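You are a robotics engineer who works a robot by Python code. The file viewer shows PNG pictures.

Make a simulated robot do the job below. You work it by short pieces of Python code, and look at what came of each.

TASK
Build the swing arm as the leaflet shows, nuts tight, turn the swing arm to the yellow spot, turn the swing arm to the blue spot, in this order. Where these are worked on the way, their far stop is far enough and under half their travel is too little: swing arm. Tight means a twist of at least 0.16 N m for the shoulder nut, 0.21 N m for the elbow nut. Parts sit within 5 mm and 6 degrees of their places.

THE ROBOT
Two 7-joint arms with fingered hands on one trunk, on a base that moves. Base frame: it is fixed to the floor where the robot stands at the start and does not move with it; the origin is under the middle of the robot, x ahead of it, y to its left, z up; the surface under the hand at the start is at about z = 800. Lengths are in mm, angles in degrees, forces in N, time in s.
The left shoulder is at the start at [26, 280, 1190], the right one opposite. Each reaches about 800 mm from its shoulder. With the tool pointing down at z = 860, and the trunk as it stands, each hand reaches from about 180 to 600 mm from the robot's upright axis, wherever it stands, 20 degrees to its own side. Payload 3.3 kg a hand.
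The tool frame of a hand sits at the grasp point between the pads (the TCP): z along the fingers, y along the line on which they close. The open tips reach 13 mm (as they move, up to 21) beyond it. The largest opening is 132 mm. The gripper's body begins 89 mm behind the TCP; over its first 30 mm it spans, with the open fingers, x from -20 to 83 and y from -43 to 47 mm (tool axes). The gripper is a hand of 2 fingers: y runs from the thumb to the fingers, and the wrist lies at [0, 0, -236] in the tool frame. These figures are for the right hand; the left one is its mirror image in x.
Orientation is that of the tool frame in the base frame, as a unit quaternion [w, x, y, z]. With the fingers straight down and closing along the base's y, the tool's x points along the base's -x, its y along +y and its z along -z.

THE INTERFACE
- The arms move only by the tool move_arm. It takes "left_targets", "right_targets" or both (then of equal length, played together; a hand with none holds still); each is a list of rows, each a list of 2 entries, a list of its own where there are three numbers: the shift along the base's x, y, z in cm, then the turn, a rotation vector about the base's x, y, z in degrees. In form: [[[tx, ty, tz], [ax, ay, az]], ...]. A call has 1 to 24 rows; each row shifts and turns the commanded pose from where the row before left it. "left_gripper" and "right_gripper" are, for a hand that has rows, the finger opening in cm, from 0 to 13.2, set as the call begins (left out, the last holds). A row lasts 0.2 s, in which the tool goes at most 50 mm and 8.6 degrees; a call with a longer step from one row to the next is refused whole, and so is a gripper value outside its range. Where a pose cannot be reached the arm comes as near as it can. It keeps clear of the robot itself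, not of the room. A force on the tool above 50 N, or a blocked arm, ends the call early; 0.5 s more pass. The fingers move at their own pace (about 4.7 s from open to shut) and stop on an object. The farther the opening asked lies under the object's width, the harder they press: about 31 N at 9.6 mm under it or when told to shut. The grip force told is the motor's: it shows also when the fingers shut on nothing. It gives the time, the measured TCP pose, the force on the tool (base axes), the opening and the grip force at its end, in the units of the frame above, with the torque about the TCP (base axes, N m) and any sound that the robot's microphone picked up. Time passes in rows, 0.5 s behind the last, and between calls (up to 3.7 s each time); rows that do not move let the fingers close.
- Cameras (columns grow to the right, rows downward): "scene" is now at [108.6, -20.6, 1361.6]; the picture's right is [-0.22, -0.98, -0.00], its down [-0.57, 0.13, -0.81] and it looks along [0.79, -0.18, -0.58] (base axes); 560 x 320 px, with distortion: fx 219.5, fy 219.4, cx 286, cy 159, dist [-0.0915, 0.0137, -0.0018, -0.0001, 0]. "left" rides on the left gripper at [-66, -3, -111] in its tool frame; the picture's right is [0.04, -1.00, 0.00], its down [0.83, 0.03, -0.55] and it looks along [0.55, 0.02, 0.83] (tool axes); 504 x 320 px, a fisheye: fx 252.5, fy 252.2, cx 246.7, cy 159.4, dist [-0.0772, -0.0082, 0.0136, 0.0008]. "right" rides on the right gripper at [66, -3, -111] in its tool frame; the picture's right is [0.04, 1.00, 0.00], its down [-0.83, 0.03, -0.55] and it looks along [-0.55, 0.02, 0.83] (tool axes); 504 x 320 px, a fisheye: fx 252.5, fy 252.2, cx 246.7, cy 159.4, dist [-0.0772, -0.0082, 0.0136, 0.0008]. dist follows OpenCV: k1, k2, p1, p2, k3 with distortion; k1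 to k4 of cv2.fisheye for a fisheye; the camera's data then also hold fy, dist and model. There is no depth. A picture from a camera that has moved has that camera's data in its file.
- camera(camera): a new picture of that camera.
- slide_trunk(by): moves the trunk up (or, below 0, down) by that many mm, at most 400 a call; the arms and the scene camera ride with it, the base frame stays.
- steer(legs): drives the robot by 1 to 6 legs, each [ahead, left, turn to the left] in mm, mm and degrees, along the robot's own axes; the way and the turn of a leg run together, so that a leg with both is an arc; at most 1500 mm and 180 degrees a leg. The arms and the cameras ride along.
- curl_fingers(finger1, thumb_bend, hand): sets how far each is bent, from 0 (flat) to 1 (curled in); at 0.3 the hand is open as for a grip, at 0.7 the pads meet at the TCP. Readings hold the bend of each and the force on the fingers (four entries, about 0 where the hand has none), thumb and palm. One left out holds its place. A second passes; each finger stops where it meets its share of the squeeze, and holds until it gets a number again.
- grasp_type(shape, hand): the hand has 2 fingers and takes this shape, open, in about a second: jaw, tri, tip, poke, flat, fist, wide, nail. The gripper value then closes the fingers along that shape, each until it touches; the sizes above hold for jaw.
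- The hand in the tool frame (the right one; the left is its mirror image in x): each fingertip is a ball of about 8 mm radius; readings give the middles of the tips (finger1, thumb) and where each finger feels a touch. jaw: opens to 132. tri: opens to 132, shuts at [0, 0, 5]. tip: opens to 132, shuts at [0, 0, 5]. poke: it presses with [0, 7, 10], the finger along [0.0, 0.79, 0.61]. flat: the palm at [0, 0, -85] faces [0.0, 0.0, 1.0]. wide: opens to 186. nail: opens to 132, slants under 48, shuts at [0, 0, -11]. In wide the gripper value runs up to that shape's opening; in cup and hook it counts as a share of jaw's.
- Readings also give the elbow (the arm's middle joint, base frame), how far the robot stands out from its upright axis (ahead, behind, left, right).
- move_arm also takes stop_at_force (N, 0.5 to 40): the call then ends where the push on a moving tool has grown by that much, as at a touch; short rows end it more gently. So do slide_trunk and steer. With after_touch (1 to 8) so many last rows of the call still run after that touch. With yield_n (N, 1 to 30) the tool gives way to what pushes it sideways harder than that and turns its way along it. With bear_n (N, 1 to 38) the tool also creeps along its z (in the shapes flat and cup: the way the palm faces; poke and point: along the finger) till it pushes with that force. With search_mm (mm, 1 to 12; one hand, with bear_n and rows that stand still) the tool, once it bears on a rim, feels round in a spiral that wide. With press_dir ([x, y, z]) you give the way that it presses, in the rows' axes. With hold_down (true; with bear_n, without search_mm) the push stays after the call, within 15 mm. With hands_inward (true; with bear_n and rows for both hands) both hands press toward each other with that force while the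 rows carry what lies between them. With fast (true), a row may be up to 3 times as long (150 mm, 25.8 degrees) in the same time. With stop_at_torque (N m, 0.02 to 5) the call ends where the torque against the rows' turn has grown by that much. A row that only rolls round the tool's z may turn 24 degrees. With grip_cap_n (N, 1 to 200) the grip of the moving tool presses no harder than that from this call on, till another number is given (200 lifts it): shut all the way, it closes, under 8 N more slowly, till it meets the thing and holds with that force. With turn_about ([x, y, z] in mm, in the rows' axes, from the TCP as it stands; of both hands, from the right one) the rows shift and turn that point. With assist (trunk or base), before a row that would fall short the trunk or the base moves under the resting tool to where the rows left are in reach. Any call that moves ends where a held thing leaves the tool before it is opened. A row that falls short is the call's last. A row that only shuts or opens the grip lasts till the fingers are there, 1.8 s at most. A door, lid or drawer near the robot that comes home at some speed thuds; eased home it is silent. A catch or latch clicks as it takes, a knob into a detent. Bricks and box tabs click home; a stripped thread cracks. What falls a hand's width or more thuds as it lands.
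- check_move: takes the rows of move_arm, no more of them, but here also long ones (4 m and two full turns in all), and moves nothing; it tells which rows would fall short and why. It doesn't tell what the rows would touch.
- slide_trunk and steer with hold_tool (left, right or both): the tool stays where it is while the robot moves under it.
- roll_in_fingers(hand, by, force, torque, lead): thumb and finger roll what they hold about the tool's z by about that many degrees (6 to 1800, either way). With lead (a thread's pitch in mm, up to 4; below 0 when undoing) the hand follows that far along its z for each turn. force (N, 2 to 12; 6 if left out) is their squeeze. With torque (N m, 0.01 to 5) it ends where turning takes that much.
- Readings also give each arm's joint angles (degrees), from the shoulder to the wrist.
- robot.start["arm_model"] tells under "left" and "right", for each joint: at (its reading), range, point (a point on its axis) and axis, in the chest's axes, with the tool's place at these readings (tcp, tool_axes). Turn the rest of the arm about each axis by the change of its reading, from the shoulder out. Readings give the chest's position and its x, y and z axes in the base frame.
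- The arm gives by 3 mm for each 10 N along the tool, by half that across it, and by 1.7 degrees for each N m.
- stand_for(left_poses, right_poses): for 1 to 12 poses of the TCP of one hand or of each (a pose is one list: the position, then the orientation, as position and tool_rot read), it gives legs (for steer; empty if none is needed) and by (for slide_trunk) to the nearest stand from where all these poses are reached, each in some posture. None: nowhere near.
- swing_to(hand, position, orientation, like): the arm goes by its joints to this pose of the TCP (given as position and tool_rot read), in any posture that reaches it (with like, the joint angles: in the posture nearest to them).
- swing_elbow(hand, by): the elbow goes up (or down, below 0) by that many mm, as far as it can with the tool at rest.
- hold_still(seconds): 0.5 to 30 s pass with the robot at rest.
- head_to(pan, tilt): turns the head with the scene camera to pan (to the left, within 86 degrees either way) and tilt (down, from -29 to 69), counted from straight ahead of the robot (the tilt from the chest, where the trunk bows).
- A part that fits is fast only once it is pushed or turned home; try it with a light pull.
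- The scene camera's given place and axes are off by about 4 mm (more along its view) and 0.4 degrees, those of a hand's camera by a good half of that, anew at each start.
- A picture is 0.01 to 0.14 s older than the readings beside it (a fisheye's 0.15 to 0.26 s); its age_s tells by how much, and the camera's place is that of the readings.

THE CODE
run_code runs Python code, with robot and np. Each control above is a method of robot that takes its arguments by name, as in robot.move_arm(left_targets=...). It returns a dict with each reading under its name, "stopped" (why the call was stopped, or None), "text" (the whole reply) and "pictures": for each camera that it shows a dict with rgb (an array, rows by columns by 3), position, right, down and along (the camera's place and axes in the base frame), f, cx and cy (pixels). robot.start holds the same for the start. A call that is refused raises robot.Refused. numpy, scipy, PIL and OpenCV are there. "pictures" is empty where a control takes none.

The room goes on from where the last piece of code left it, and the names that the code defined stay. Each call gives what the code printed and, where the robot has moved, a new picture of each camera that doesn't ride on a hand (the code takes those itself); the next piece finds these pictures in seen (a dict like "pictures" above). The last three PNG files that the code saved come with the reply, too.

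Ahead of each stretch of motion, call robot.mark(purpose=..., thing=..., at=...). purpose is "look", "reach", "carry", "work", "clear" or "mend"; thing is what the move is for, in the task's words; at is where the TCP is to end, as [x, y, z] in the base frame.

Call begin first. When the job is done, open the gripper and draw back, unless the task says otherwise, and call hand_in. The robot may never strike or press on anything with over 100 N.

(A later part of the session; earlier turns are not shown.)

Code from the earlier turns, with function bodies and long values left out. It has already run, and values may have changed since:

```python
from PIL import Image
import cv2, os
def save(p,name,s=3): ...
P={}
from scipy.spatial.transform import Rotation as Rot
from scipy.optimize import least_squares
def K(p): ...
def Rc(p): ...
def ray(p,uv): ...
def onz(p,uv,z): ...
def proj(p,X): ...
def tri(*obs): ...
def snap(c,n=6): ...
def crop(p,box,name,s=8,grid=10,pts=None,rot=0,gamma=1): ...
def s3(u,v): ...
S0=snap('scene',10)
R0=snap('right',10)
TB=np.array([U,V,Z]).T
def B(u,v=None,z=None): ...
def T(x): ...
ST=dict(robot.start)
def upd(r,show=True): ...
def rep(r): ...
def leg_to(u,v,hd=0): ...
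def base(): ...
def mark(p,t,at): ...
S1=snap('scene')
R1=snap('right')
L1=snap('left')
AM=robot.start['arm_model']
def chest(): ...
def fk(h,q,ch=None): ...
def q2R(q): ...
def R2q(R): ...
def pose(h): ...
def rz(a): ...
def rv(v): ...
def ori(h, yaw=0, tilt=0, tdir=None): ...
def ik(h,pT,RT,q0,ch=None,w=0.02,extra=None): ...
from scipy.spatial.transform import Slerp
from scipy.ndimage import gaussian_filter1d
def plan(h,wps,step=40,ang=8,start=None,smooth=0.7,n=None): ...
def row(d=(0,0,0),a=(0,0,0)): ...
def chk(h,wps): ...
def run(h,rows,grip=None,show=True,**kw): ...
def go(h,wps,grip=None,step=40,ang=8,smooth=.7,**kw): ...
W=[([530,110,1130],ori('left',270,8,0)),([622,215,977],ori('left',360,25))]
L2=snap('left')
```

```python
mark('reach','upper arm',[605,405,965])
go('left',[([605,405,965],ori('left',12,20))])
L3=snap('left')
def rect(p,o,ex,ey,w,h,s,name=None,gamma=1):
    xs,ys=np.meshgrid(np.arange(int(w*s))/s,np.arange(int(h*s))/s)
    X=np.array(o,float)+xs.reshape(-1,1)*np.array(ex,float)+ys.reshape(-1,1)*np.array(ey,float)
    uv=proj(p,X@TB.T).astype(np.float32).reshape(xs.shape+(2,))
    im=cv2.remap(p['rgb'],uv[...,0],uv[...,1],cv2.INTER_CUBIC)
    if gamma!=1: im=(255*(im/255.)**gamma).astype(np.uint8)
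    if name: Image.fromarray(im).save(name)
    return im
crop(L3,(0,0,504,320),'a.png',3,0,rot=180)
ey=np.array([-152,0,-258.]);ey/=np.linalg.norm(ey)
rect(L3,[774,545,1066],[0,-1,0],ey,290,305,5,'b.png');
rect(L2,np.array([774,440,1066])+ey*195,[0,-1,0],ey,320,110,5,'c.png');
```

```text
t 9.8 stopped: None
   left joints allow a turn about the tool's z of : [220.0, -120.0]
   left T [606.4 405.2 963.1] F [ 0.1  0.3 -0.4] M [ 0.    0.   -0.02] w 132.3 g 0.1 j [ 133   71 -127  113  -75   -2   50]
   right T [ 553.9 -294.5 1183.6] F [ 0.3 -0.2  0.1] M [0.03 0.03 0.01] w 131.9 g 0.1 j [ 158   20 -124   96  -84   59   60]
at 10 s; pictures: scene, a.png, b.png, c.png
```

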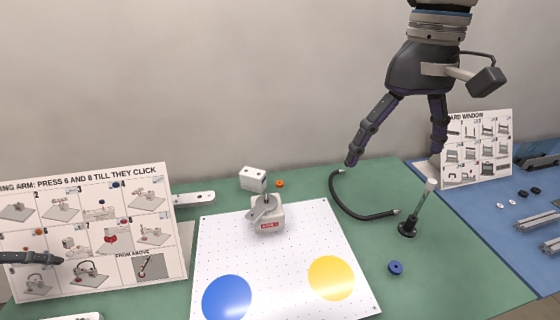

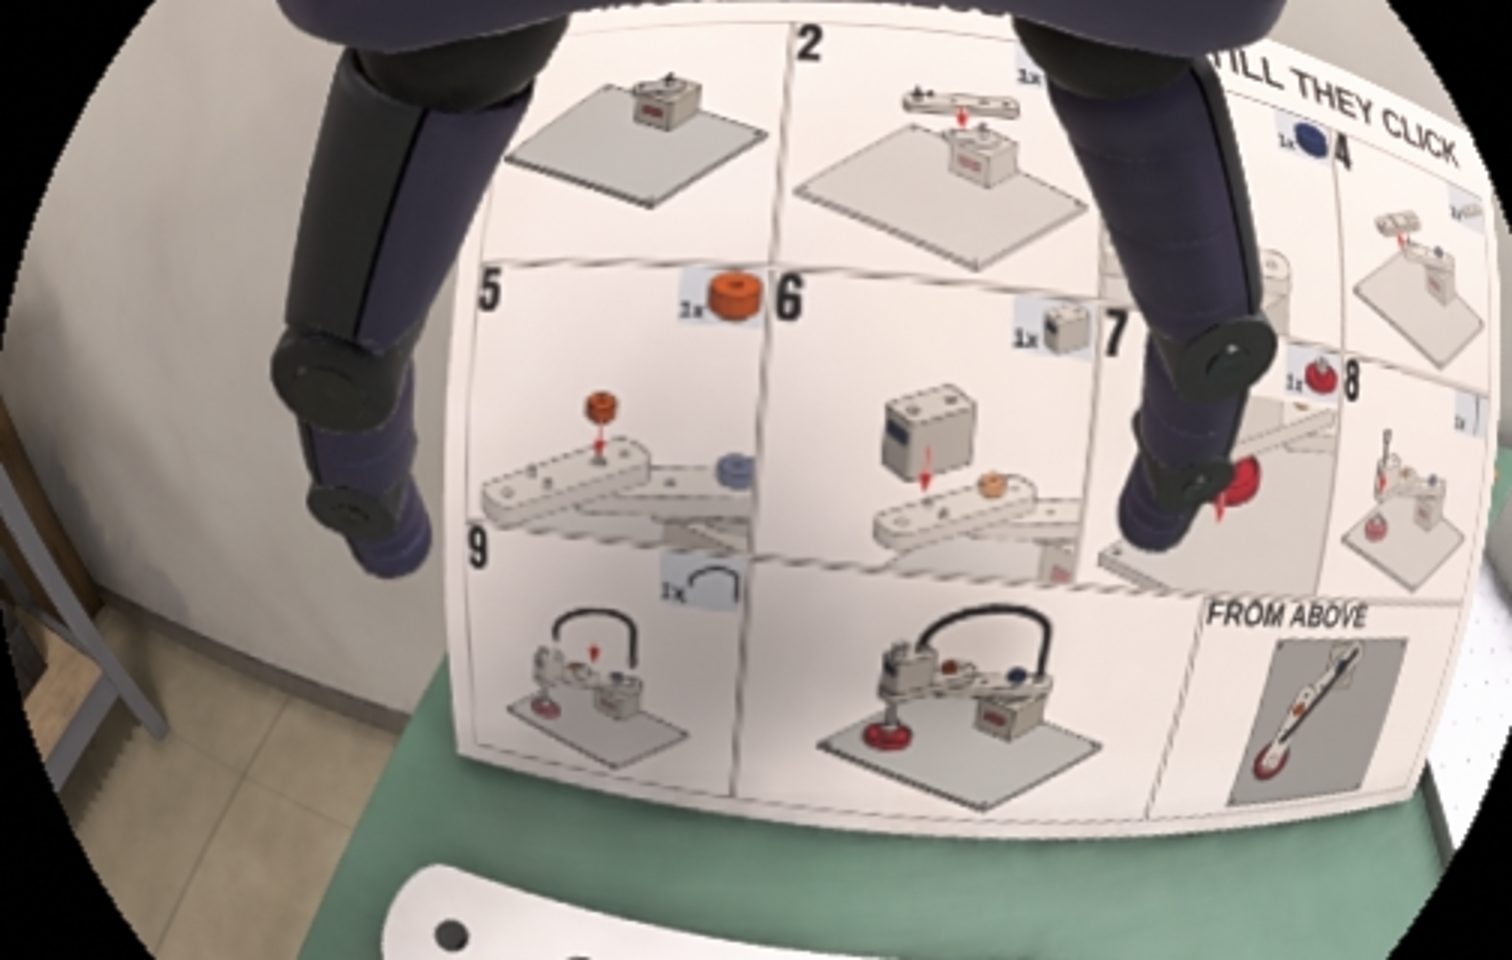

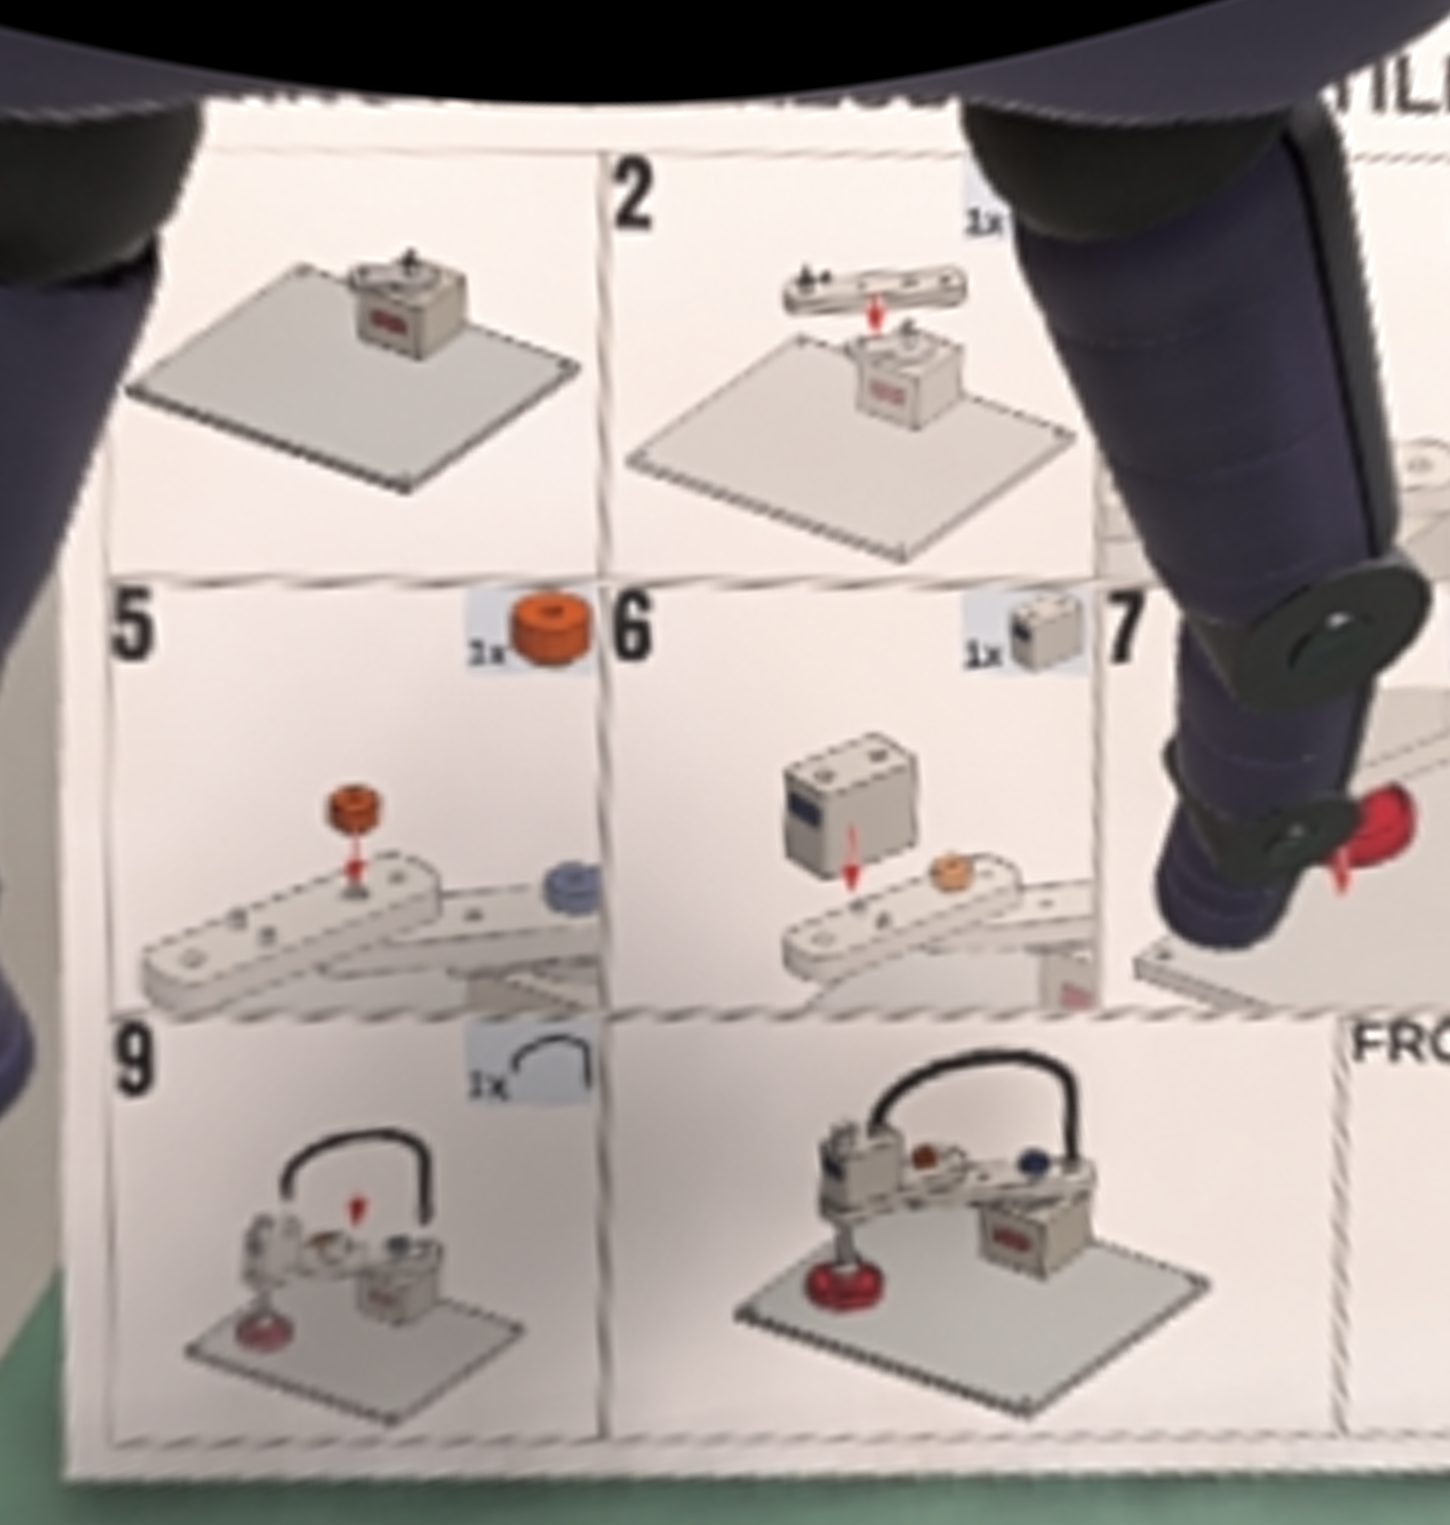

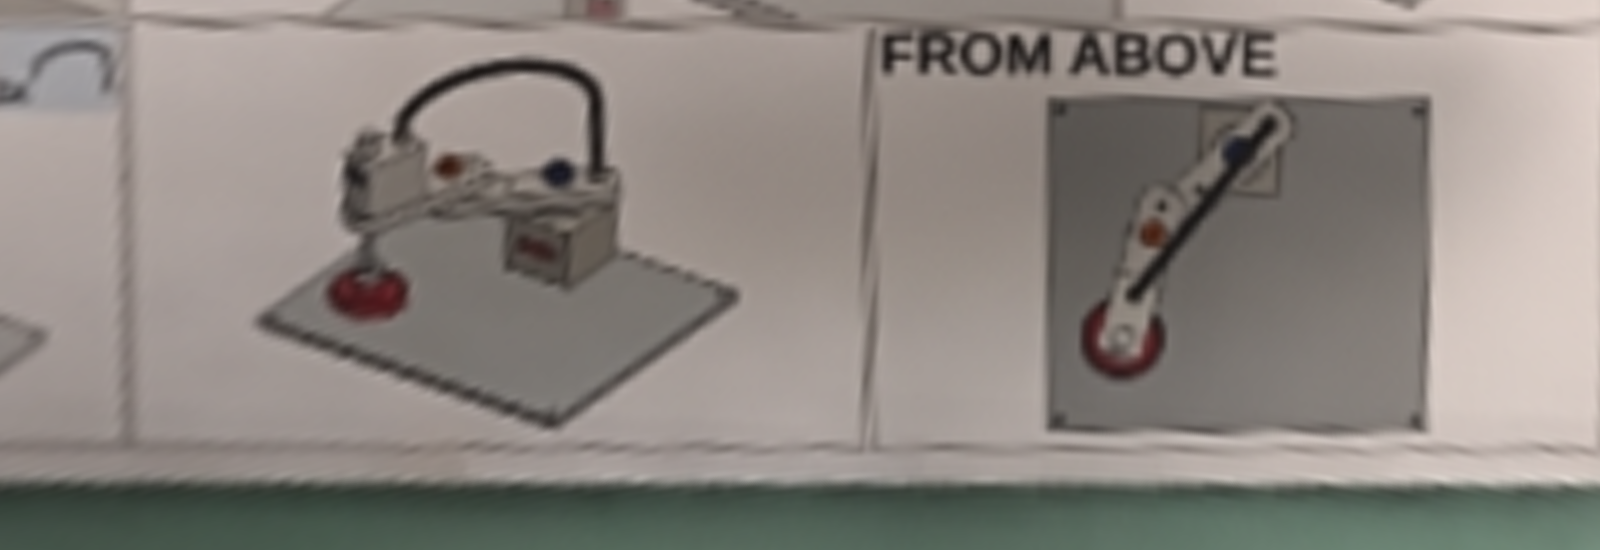

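```python
mark('reach','upper arm',[546,400,885])
go('left',[([560,402,925],ori('left',50,6,0)),([546,400,885],ori('left',90))],grip=80)
L4=snap('left'); print(ST['left_fingertips'],pose('left'))
crop(L4,(0,0,504,320),'a.png',3,20)
crop(L4,(190,0,320,190),'b.png',8,10,gamma=2)
crop(L3,(270,0,400,60),'c.png',8,10)
```

```text
t 12.4 stopped: None
   left joints allow a turn about the tool's z of : [300.0, -50.0]
   left T [544.1 399.9 886.1] F [ 0.1 -0.4 -0.1] M [ 0.02 -0.   -0.03] w 78.5 g 0.0 j [ 121   66 -129  105  -76    7  126]
   right T [ 553.8 -294.5 1183.6] F [-0.4  0.8  0.6] M [ 0.02  0.   -0.02] w 131.9 g 0.1 j [ 158   20 -124   96  -84   60   60]
[[-0.1, 47.3, 5.3], [0.2, -48.7, 5.2]] (array([544.09, 399.88, 886.1 ]), array([[-0.  ,  1.  , -0.01],
       [ 1.  ,  0.  ,  0.  ],
       [ 0.  , -0.01, -1.  ]]))
at 12 s; pictures: scene, a.png, b.png, c.png
```

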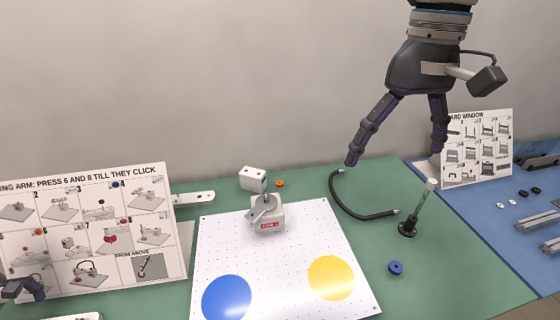

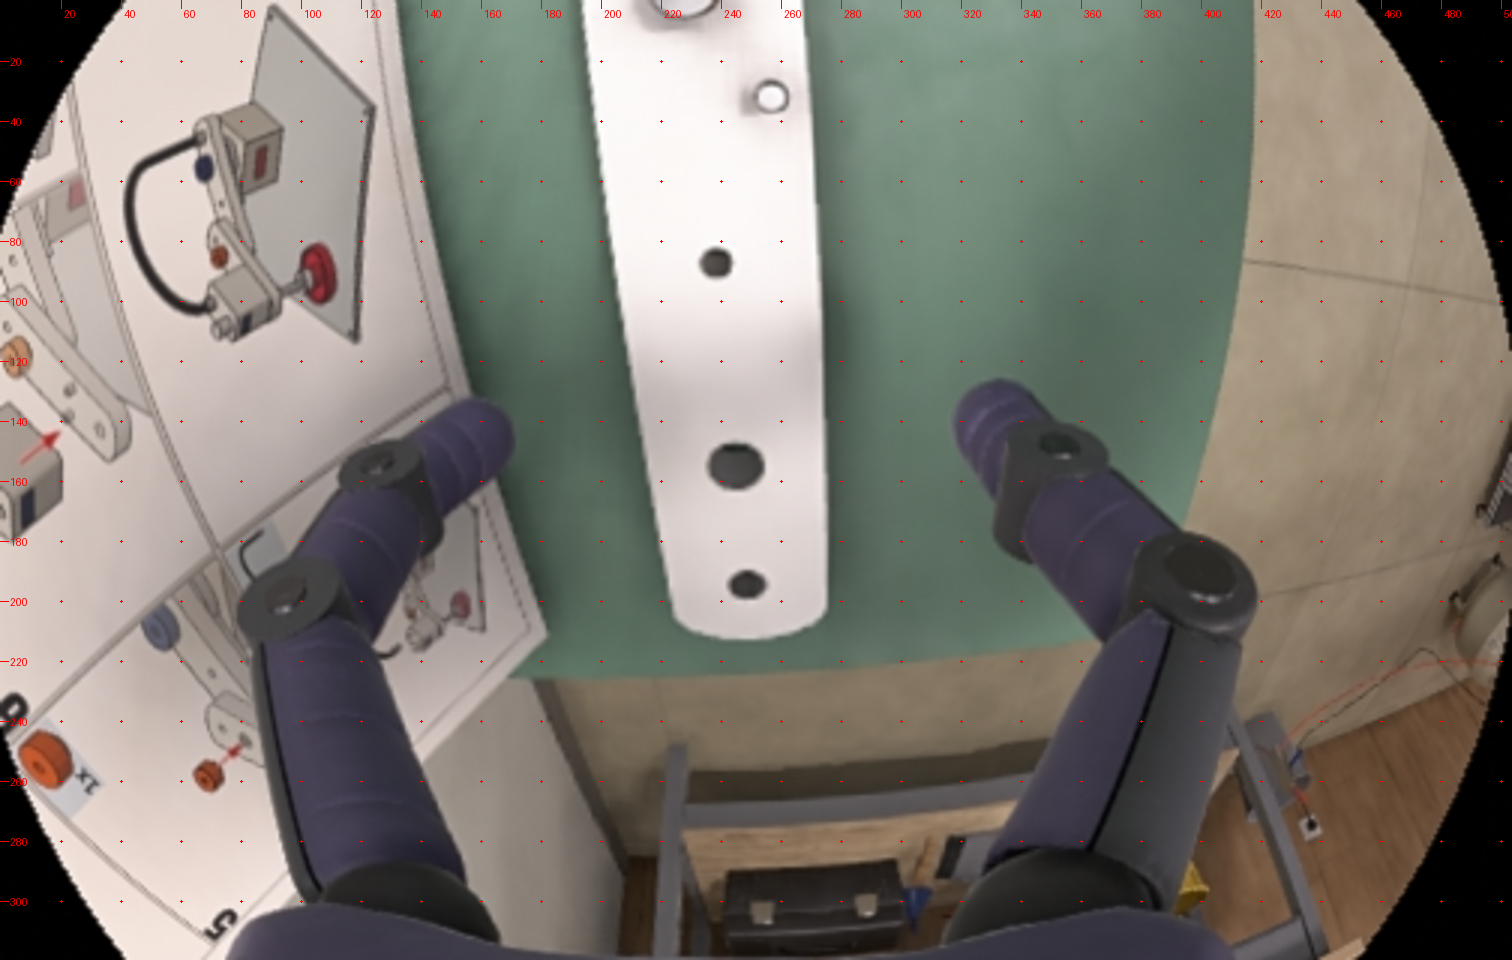

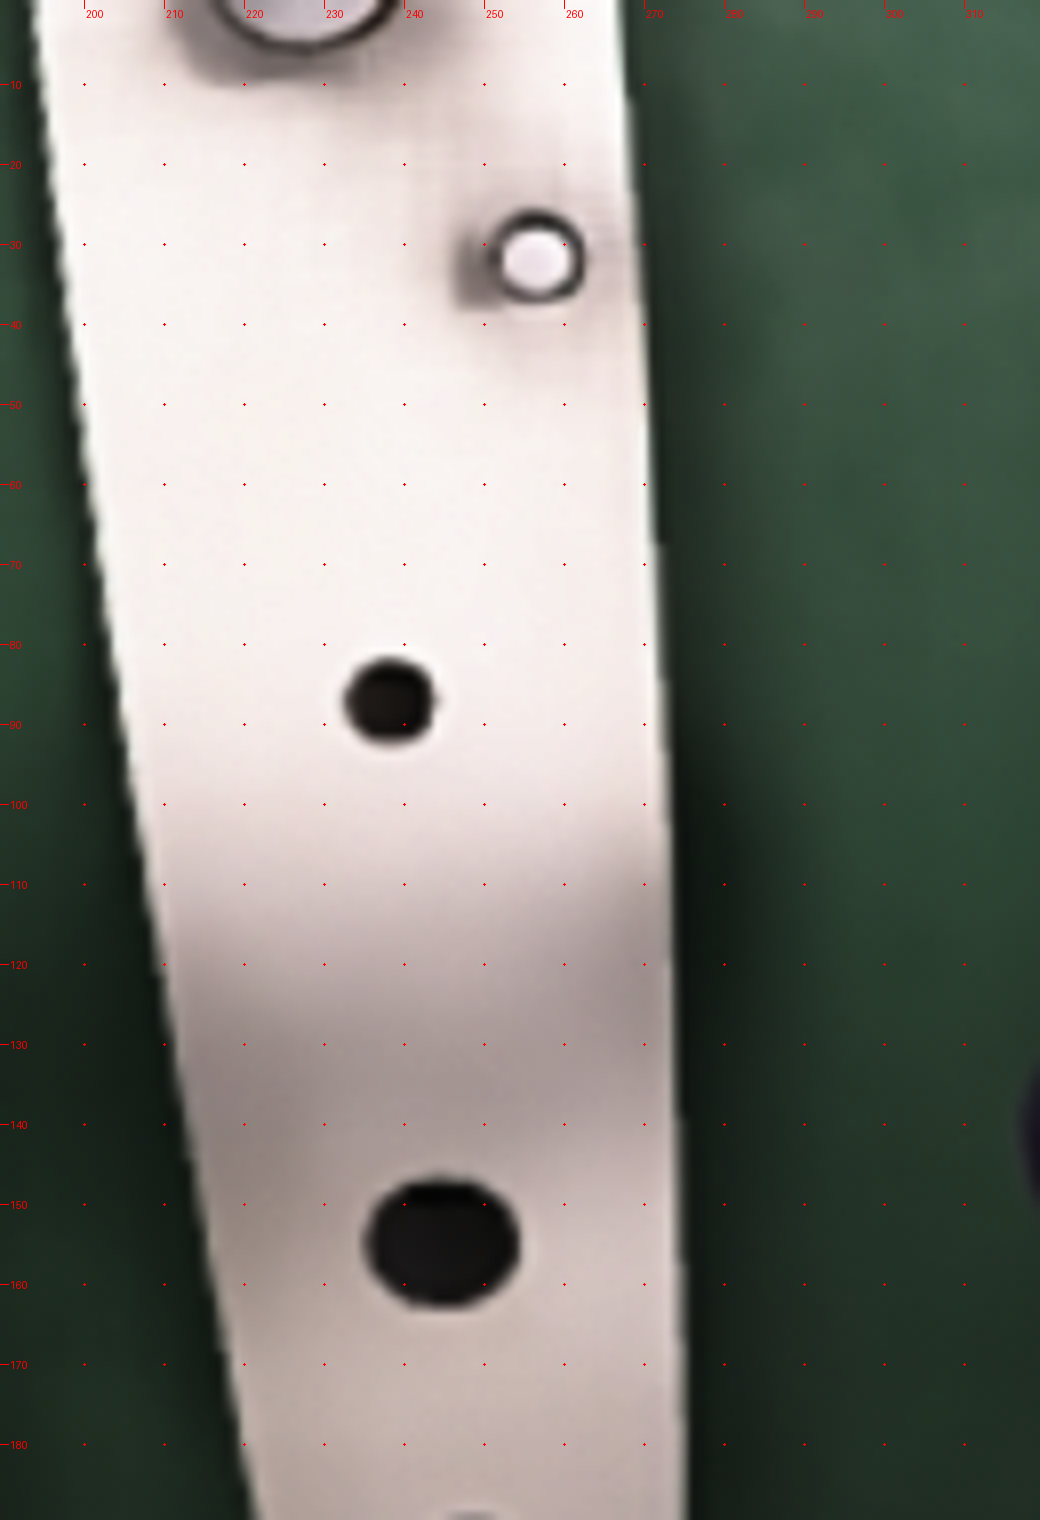

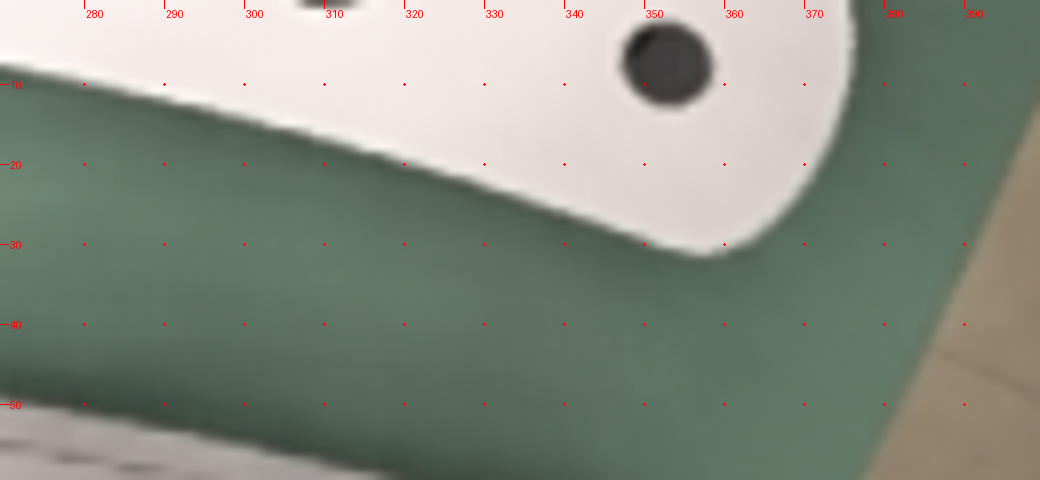

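```python
from scipy.ndimage import map_coordinates
def edge_ell(p,c,r,sign=1,ch=None,lo=.5,hi=1.6,n=48,ry=None,arc=(0,360)):
    a=p['rgb'].astype(float); g=a.mean(2) if ch is None else a@np.array(ch,float)
    c=np.array(c,float); ry=ry or r
    for it in range(2):
        pts=[]
        for t in np.radians(np.linspace(arc[0],arc[1],n,endpoint=False)):
            s=np.linspace(lo,hi,80); x=c[0]+r*s*np.cos(t);y=c[1]+ry*s*np.sin(t)
            v=map_coordinates(g,[y,x],order=3,mode='nearest'); d=np.gradient(gaussian_filter1d(v,1.5)); d=sign*d if sign else abs(d)
            i=np.argmax(d); pts.append((x[i],y[i]))
        pts=np.array(pts,np.float32); e=cv2.fitEllipse(pts)
        if arc==(0,360): c=np.array(e[0])
    return np.array(e[0]),pts
def circ(p,pts,z):
    X=np.array([T(onz(p,q,z)) for q in pts])[:,:2]
    s=least_squares(lambda a:np.hypot(*(X-a[:2]).T)-a[2],[*X.mean(0),5],loss='soft_l1',f_scale=.2)
    return s.x
def TZ(p,uv,z): return T(onz(p,uv,z))
def TT(*obs):
    X,e=tri(*obs); return T(X),np.array(e).tolist()
h3=edge_ell(L3,(353,7.5),5.5); a=edge_ell(L4,(248.5,194),6,ry=5); b=edge_ell(L4,(244.5,155),9.5,ry=8); c=edge_ell(L4,(238,87),5.5)
print(h3[0],a[0],b[0],c[0])
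print(TT((L3,h3[0]),(L4,a[0])))
print(TT((L3,h3[0]),(L4,a[0]),(L1,s3(181,166))))
print(TT((L4,b[0]),(L1,s3(213,154))),TT((L4,c[0]),(L1,s3(261,137))))
print(TT((L4,b[0]),(S0,s3(458,646))),TT((L4,b[0]),(R1,s3(1448,305))))
for z in(812,820):
    print(z,[circ(L4,k[1],z) for k in(a,b,c)]); print([TZ(L4,uv,z)[:2] for uv in[(196,20),(268,20),(211.5,130),(273.8,130),(222,190),(275,190),(249,212)]], TZ(L4,(256.5,32),z+10))
print('leaflet BL',TT((L4,(182,211)),(L3,(503-458/3,319-752/3))))
```

```text
[352.94   7.53] [248.61 194.47] [244.93 154.96] [238.29  87.13]
(array([547.25, 505.08, 807.53]), [[-0.5, -3.1], [-3.0, 1.7]])
(array([548.47, 505.57, 808.06]), [[-0.3, -1.8], [-4.1, 2.5], [0.5, 0.6]])
(array([547.94, 438.9 , 833.69]), [[-3.4, 0.8], [0.3, 0.9]]) (array([549.09, 385.35, 827.88]), [[-1.7, 0.3], [0.1, 0.4]])
(array([545.61, 453.53, 812.54]), [[0.3, 1.5], [0.4, 0.1]]) (array([543.57, 448.18, 818.74]), [[2.5, 0.2], [-0.2, 0.6]])
812 [array([544.13, 498.92,   6.25]), array([545.83, 452.45,   8.23]), array([548.5 , 390.16,   4.1 ])]
[array([576.77, 333.79]), array([524.87, 337.17]), array([572.64, 426.39]), array([520.93, 428.51]), array([569.82, 492.01]), array([518.14, 494.2 ]), array([544.46, 523.88])] [533.83 345.86 822.  ]
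820 [array([544.  , 491.74,   5.98]), array([545.63, 447.27,   7.87]), array([548.19, 387.67,   3.93])]
[array([575.24, 333.73]), array([525.57, 336.96]), array([571.28, 422.34]), array([521.8 , 424.36]), array([568.58, 485.13]), array([519.13, 487.22]), array([544.32, 515.62])] [534.17 345.24 830.  ]
leaflet BL (array([625.61, 536.47, 799.84]), [[-2.7, 1.5], [-0.0, -2.9]])
at 12 s; pictures: none, as the robot has not moved
```

```python
mark('reach','upper arm',[547,402,814])
go('left',[([547,402,826],ori('left',92.3))],grip=70,step=30)
L5=snap('left')
r=run('left',[row((0,0,-2))]*12,stop_at_force=3)
print(r['text'])
L6=snap('left')
crop(L5,(0,0,504,320),'a.png',3,20);crop(L6,(0,0,504,320),'b.png',3,20)
```

```text
t 13.5 stopped: None
   left joints allow a turn about the tool's z of : [300.0, -50.0]
   left T [546.1 400.4 827.1] F [ 0.5  0.5 -0.2] M [-0.02  0.03  0.01] w 69.5 g 0.0 j [ 107   66 -126  101  -68    2  125]
   right T [ 553.8 -294.3 1184. ] F [-0.7 -0.2 -0.8] M [-0.02  0.03  0.  ] w 131.9 g 0.1 j [ 158   20 -124   96  -84   60   59]
t 15.6 stopped: stopped in row 8 (left hand): the force on the tool changed by as much as was asked; the commanded pose now lies on the row's line, as far along as the tool got
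   left joints allow a turn about the tool's z of : [300.0, -50.0]
   stopped in row 8 (left hand) : the force on the tool changed by as much as was asked; the commanded pose now lies on the row's line, as far along as the tool got
   left T [547.2 401.4 814.6] F [1.  0.2 0.8] M [-0.   -0.03  0.02] w 69.7 g 0.1 j [ 105   65 -126  100  -65    1  124]
   right T [ 553.9 -294.4 1183.7] F [-0.3 -0.6  0.1] M [ 0.02 -0.01  0.04] w 131.9 g 0.1 j [ 158   20 -124   95  -84   60   59]
time: 15.6
left_position: [629.4, 253.8, 814.6]
left_tool_rot: [0.0, 0.779, 0.627, 0.002]
left_contact_force: [1.0, 0.0, 0.8]
left_wrist_torque: [-0.01, -0.03, 0.02]
left_width: 69.7
left_finger_force: 0.1
left_shape: jaw
left_bend: [0.49, 0.49]
left_finger forces: [0.3, 0.0, 0.0, 0.0, 0.0, 0.1]
left_fingertips: [[0.4, 43.6, 5.2], [-0.1, -43.3, 5.2]]
left_joint angles: [104.9, 65.1, -126.2, 100.0, -65.3, 1.2, 124.5]
left_elbow: [477.4, 359.2, 1203.6]
right_position: [464.0, -422.1, 1183.7]
right_tool_rot: [-0.001, 0.119, 0.993, 0.001]
right_contact_force: [-0.4, -0.5, 0.1]
right_wrist_torque: [0.02, -0.02, 0.04]
right_width: 131.9
right_finger_force: 0.1
right_shape: jaw
right_bend: [0.3, 0.3]
right_finger forces: [0.0, 0.0, 0.0, 0.0, 0.0, 0.0]
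right_fingertips: [[0.6, 74.1, 5.0], [0.0, -73.1, 4.1]]
right_joint angles: [158.2, 19.5, -124.0, 95.4, -84.0, 59.9, 59.4]
right_elbow: [252.6, -498.9, 1439.6]
left joints allow a turn about the tool's z of: [300.0, -50.0]
trunk travel left (down, up): [-470.0, 291.0]
robot x, y, heading: [189.8, -115.4, -13.7]
stands out: [412.0, 307.0, 607.0, 424.0]
chest position: [200.0, -118.8, 1188.0]
chest axes: [[0.972, -0.2329, -0.0304], [0.2329, 0.9725, -0.0013], [0.0299, -0.0059, 0.9995]]
head pan, tilt: [-12.6, 35.6]
stopped in row 8 (left hand): the force on the tool changed by as much as was asked; the commanded pose now lies on the row's line, as far along as the tool got
at 16 s; pictures: scene, a.png, b.png
```

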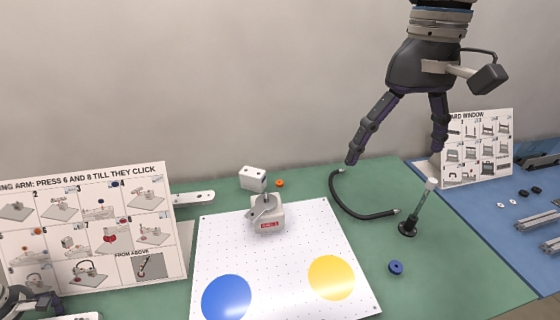

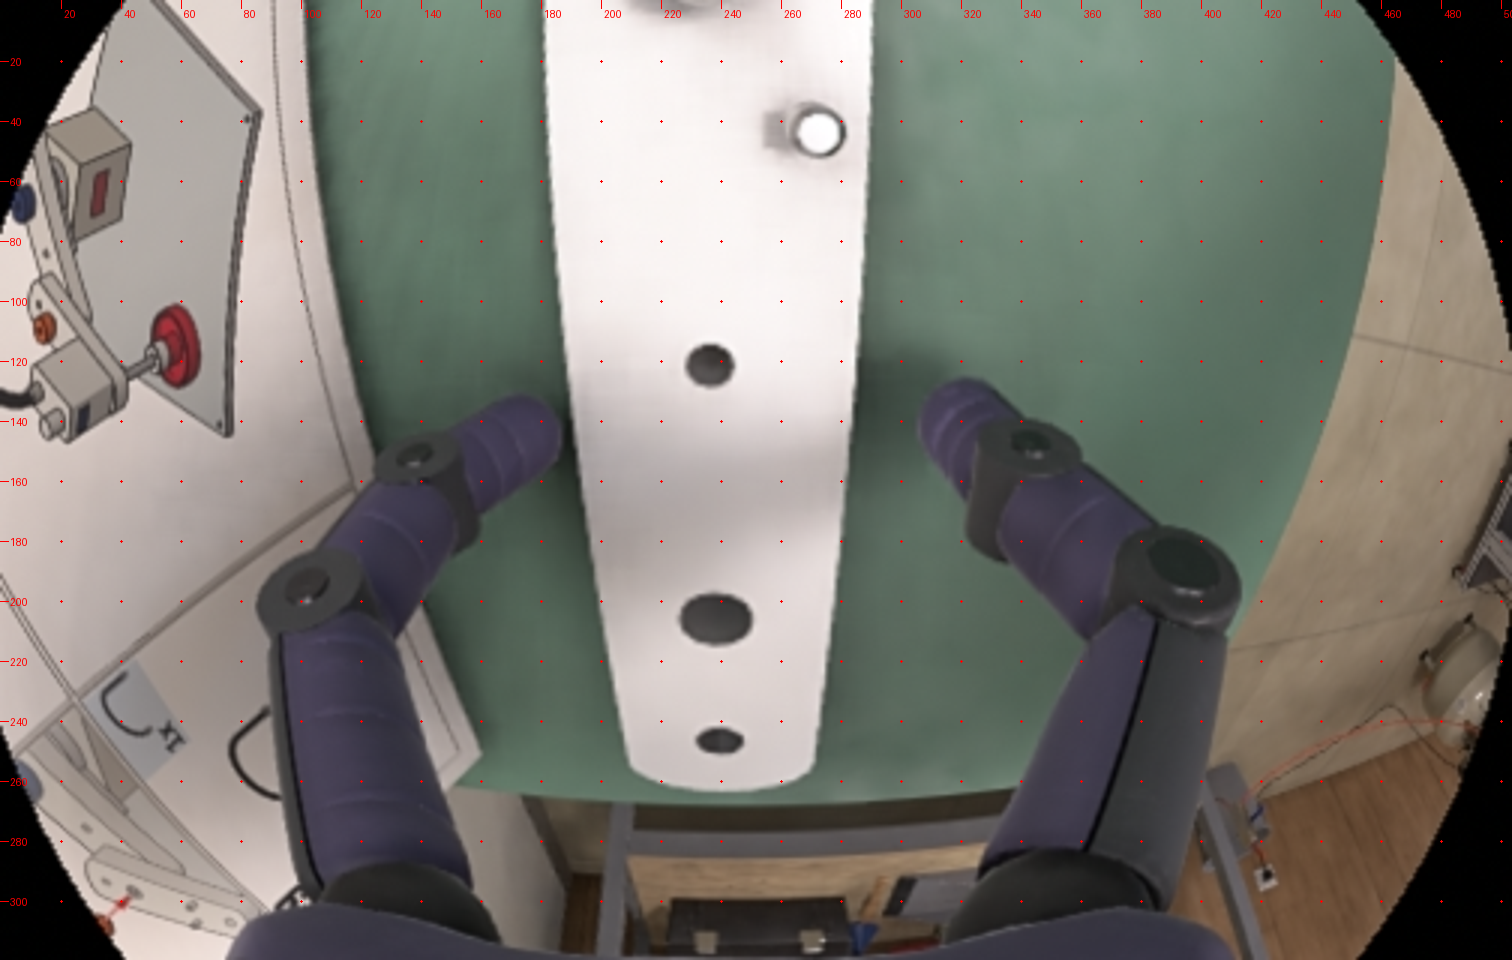

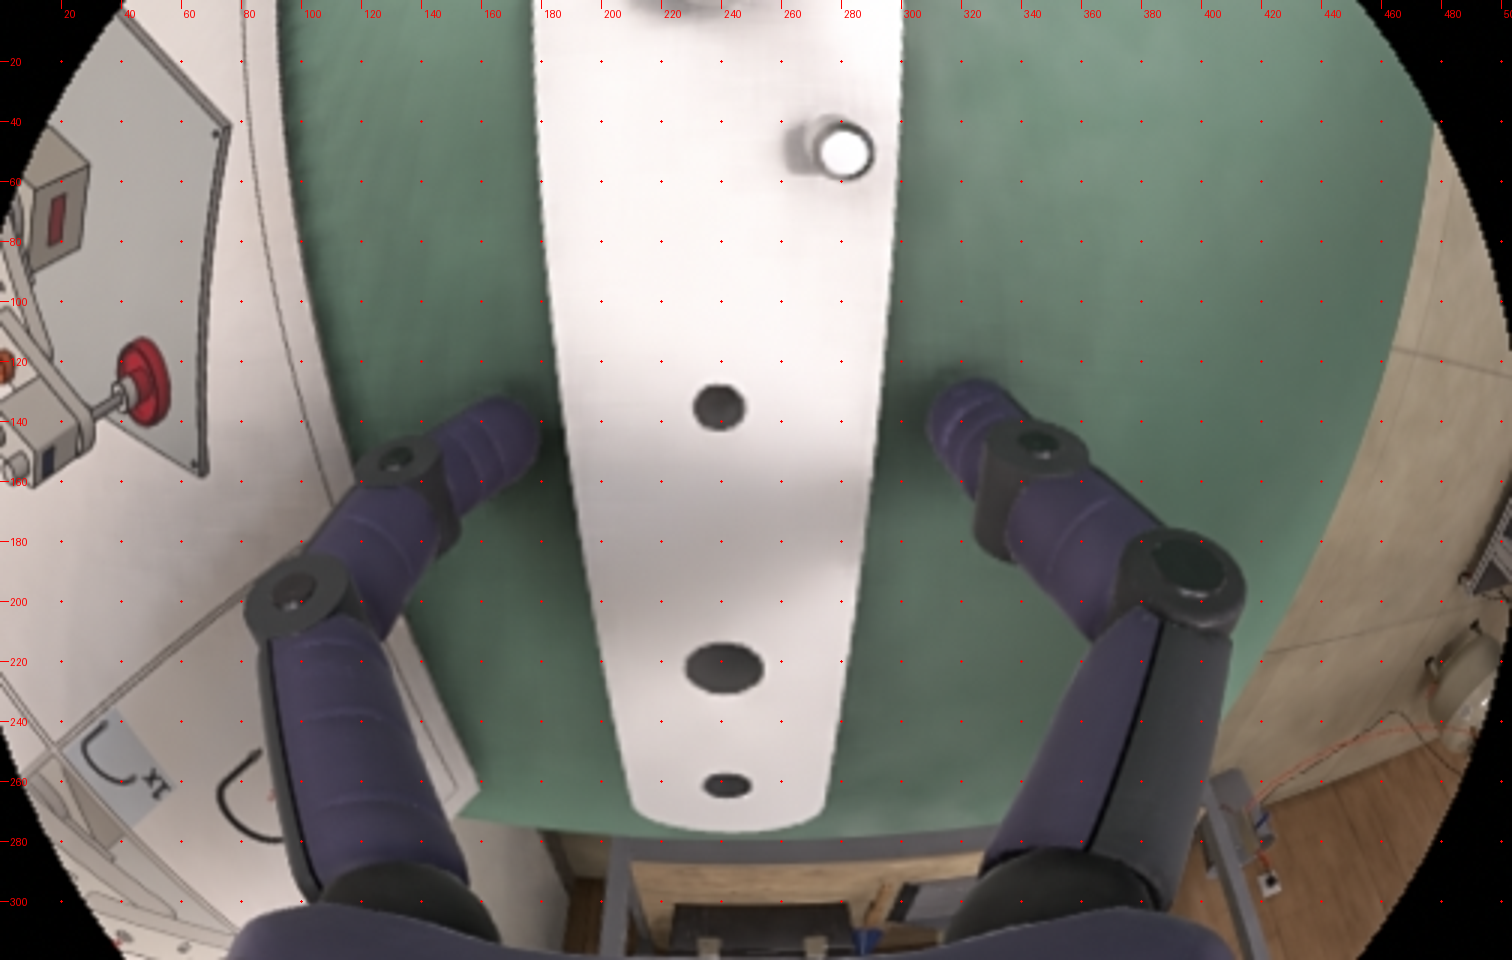

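```python
L6b=snap('left')
for L in(L6,L6b):
    a6=edge_ell(L,(242,261),8,ry=4.2); b6=edge_ell(L,(241,222),13,ry=8.5); c6=edge_ell(L,(239,135),8.5,ry=7.7)
    print(a6[0],b6[0],c6[0],T(L['position']))
for k4,k6 in((a,a6),(b,b6),(c,c6)): print(TT((L4,k4[0]),(L6b,k6[0])))
print(TT((L4,(256.5,31.7)),(L6b,(280.7,50))))
print('leaflet BL',TT((L4,(182,211)),(L6b,(159.5,263))))
mark('reach','upper arm',[547,402,816])
r=run('left',[row((0,0,1.5))]+[row()]*5,grip=38)
print(ST['left_fingertips'],ST['left_finger forces'])
```

```text
[241.97 261.43] [241.07 222.32] [239.2  135.46] [547.59 335.14 925.1 ]
[241.96 261.44] [241.07 222.31] [239.21 135.48] [547.59 335.14 925.1 ]
(array([547.86, 481.49, 830.98]), [[-4.6, -0.1], [6.0, 0.3]])
(array([548.44, 439.79, 831.16]), [[-3.9, 0.0], [5.6, 0.1]])
(array([549.2 , 382.32, 837.19]), [[-2.6, 0.2], [4.3, -0.2]])
(array([535.92, 345.27, 845.97]), [[-1.8, 2.3], [3.5, -4.2]])
leaflet BL (array([617.77, 511.54, 819.53]), [[-4.1, -1.6], [5.1, 2.0]])
t 17.8 stopped: None
   left_mean force : [0.08, -0.1, -0.03]
   left_touch : [[0.1, 26.4, 5.0], [-0.7, -23.7, 5.0]]
   right_mean force : [0.15, 0.08, -0.04]
   left joints allow a turn about the tool's z of : [300.0, -50.0]
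   left T [546.7 400.5 813.9] F [0.1 0.  0.3] M [0.01 0.   0.04] w 45.4 g 24.9 j [ 105   65 -126  100  -66    1  125]
   right T [ 553.8 -294.4 1183.8] F [0.4 0.9 0.1] M [ 0.    0.03 -0.02] w 131.9 g 0.1 j [ 158   20 -124   96  -84   60   60]
[[-0.1, 30.3, 5.4], [0.5, -28.9, 4.4]] [23.4, 0.0, 0.0, 0.0, 23.3, 0.0]
at 18 s; pictures: scene
```

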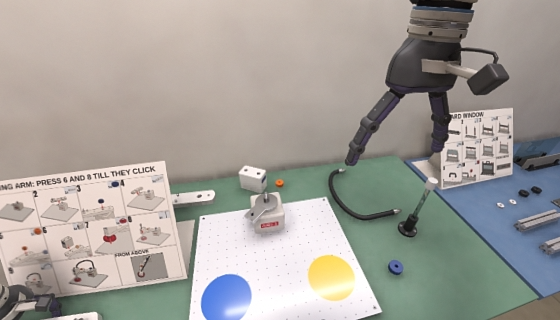

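```python
r=robot.camera(camera='left'); print(r.keys())
L7=snap('left');S3=snap('scene',10);R3=snap('right',10)
CAM={}
for h,p in(('left',P['left']),('right',P['right'])):
    Rt=q2R(robot.start[h+'_tool_rot']); CAM[h]=(Rt.T@(p['position']-robot.start[h+'_position']),Rt.T@Rc(p)); print(CAM[h][0],np.round(CAM[h][1].T,4).tolist())
for h,p in(('left',L7),('right',R3)):
    Rt=q2R(ST[h+'_tool_rot']); print(Rt.T@(p['position']-ST[h+'_position']),np.round((Rt.T@Rc(p)).T,4).tolist())
for z in(817,820,823):
    print(z,[circ(L6b,k[1],z) for k in(a6,b6,c6)]); print([TZ(L6b,uv,z)[:2] for uv in[(178.5,40),(299,40),(185,120),(294,120),(202,220),(282.5,220),(242,277)]])
crop(L7,(0,0,504,320),'a.png',3,20)
crop(S3,(235,180,295,240),'b.png',16,5)
crop(R3,(295,125,375,195),'c.png',14,5,gamma=1.5)
```

```text
dict_keys(['stopped', 'text', 'taken', 'pictures'])
[ -65.27   -2.11 -111.44] [[0.0421, -0.9991, 0.0013], [0.8341, 0.0345, -0.5505], [0.5499, 0.0242, 0.8349]]
[  67.     -3.48 -110.81] [[0.0398, 0.9992, -0.0], [-0.8333, 0.0332, -0.5518], [-0.5514, 0.0219, 0.8339]]
[ -66.01   -3.11 -112.98] [[0.0421, -0.9991, 0.0009], [0.8318, 0.0346, -0.5541], [0.5535, 0.0242, 0.8325]]
[  67.25   -2.31 -111.55] [[0.0408, 0.9991, 0.0002], [-0.8322, 0.0341, -0.5534], [-0.553, 0.0225, 0.8329]]
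817 [array([552.57, 503.03,   6.26]), array([552.13, 455.8 ,   8.37]), array([551.69, 393.29,   4.25])]
[array([577.22, 344.75]), array([525.26, 345.85]), array([577.67, 384.19]), array([525.42, 384.81]), array([577.17, 453.78]), array([525.69, 453.89]), array([553.15, 529.35])]
820 [array([552.43, 498.37,   6.08]), array([552.  , 452.46,   8.14]), array([551.57, 391.67,   4.13])]
[array([576.39, 344.48]), array([525.88, 345.55]), array([576.83, 382.83]), array([526.04, 383.43]), array([576.35, 450.49]), array([526.29, 450.6 ]), array([552.99, 523.96])]
823 [array([552.29, 493.71,   5.91]), array([551.88, 449.11,   7.91]), array([551.46, 390.06,   4.01])]
[array([575.57, 344.22]), array([526.5 , 345.25]), array([576.  , 381.47]), array([526.65, 382.05]), array([575.53, 447.2 ]), array([526.9, 447.3]), array([552.84, 518.57])]
at 18 s; pictures: a.png, b.png, c.png
```

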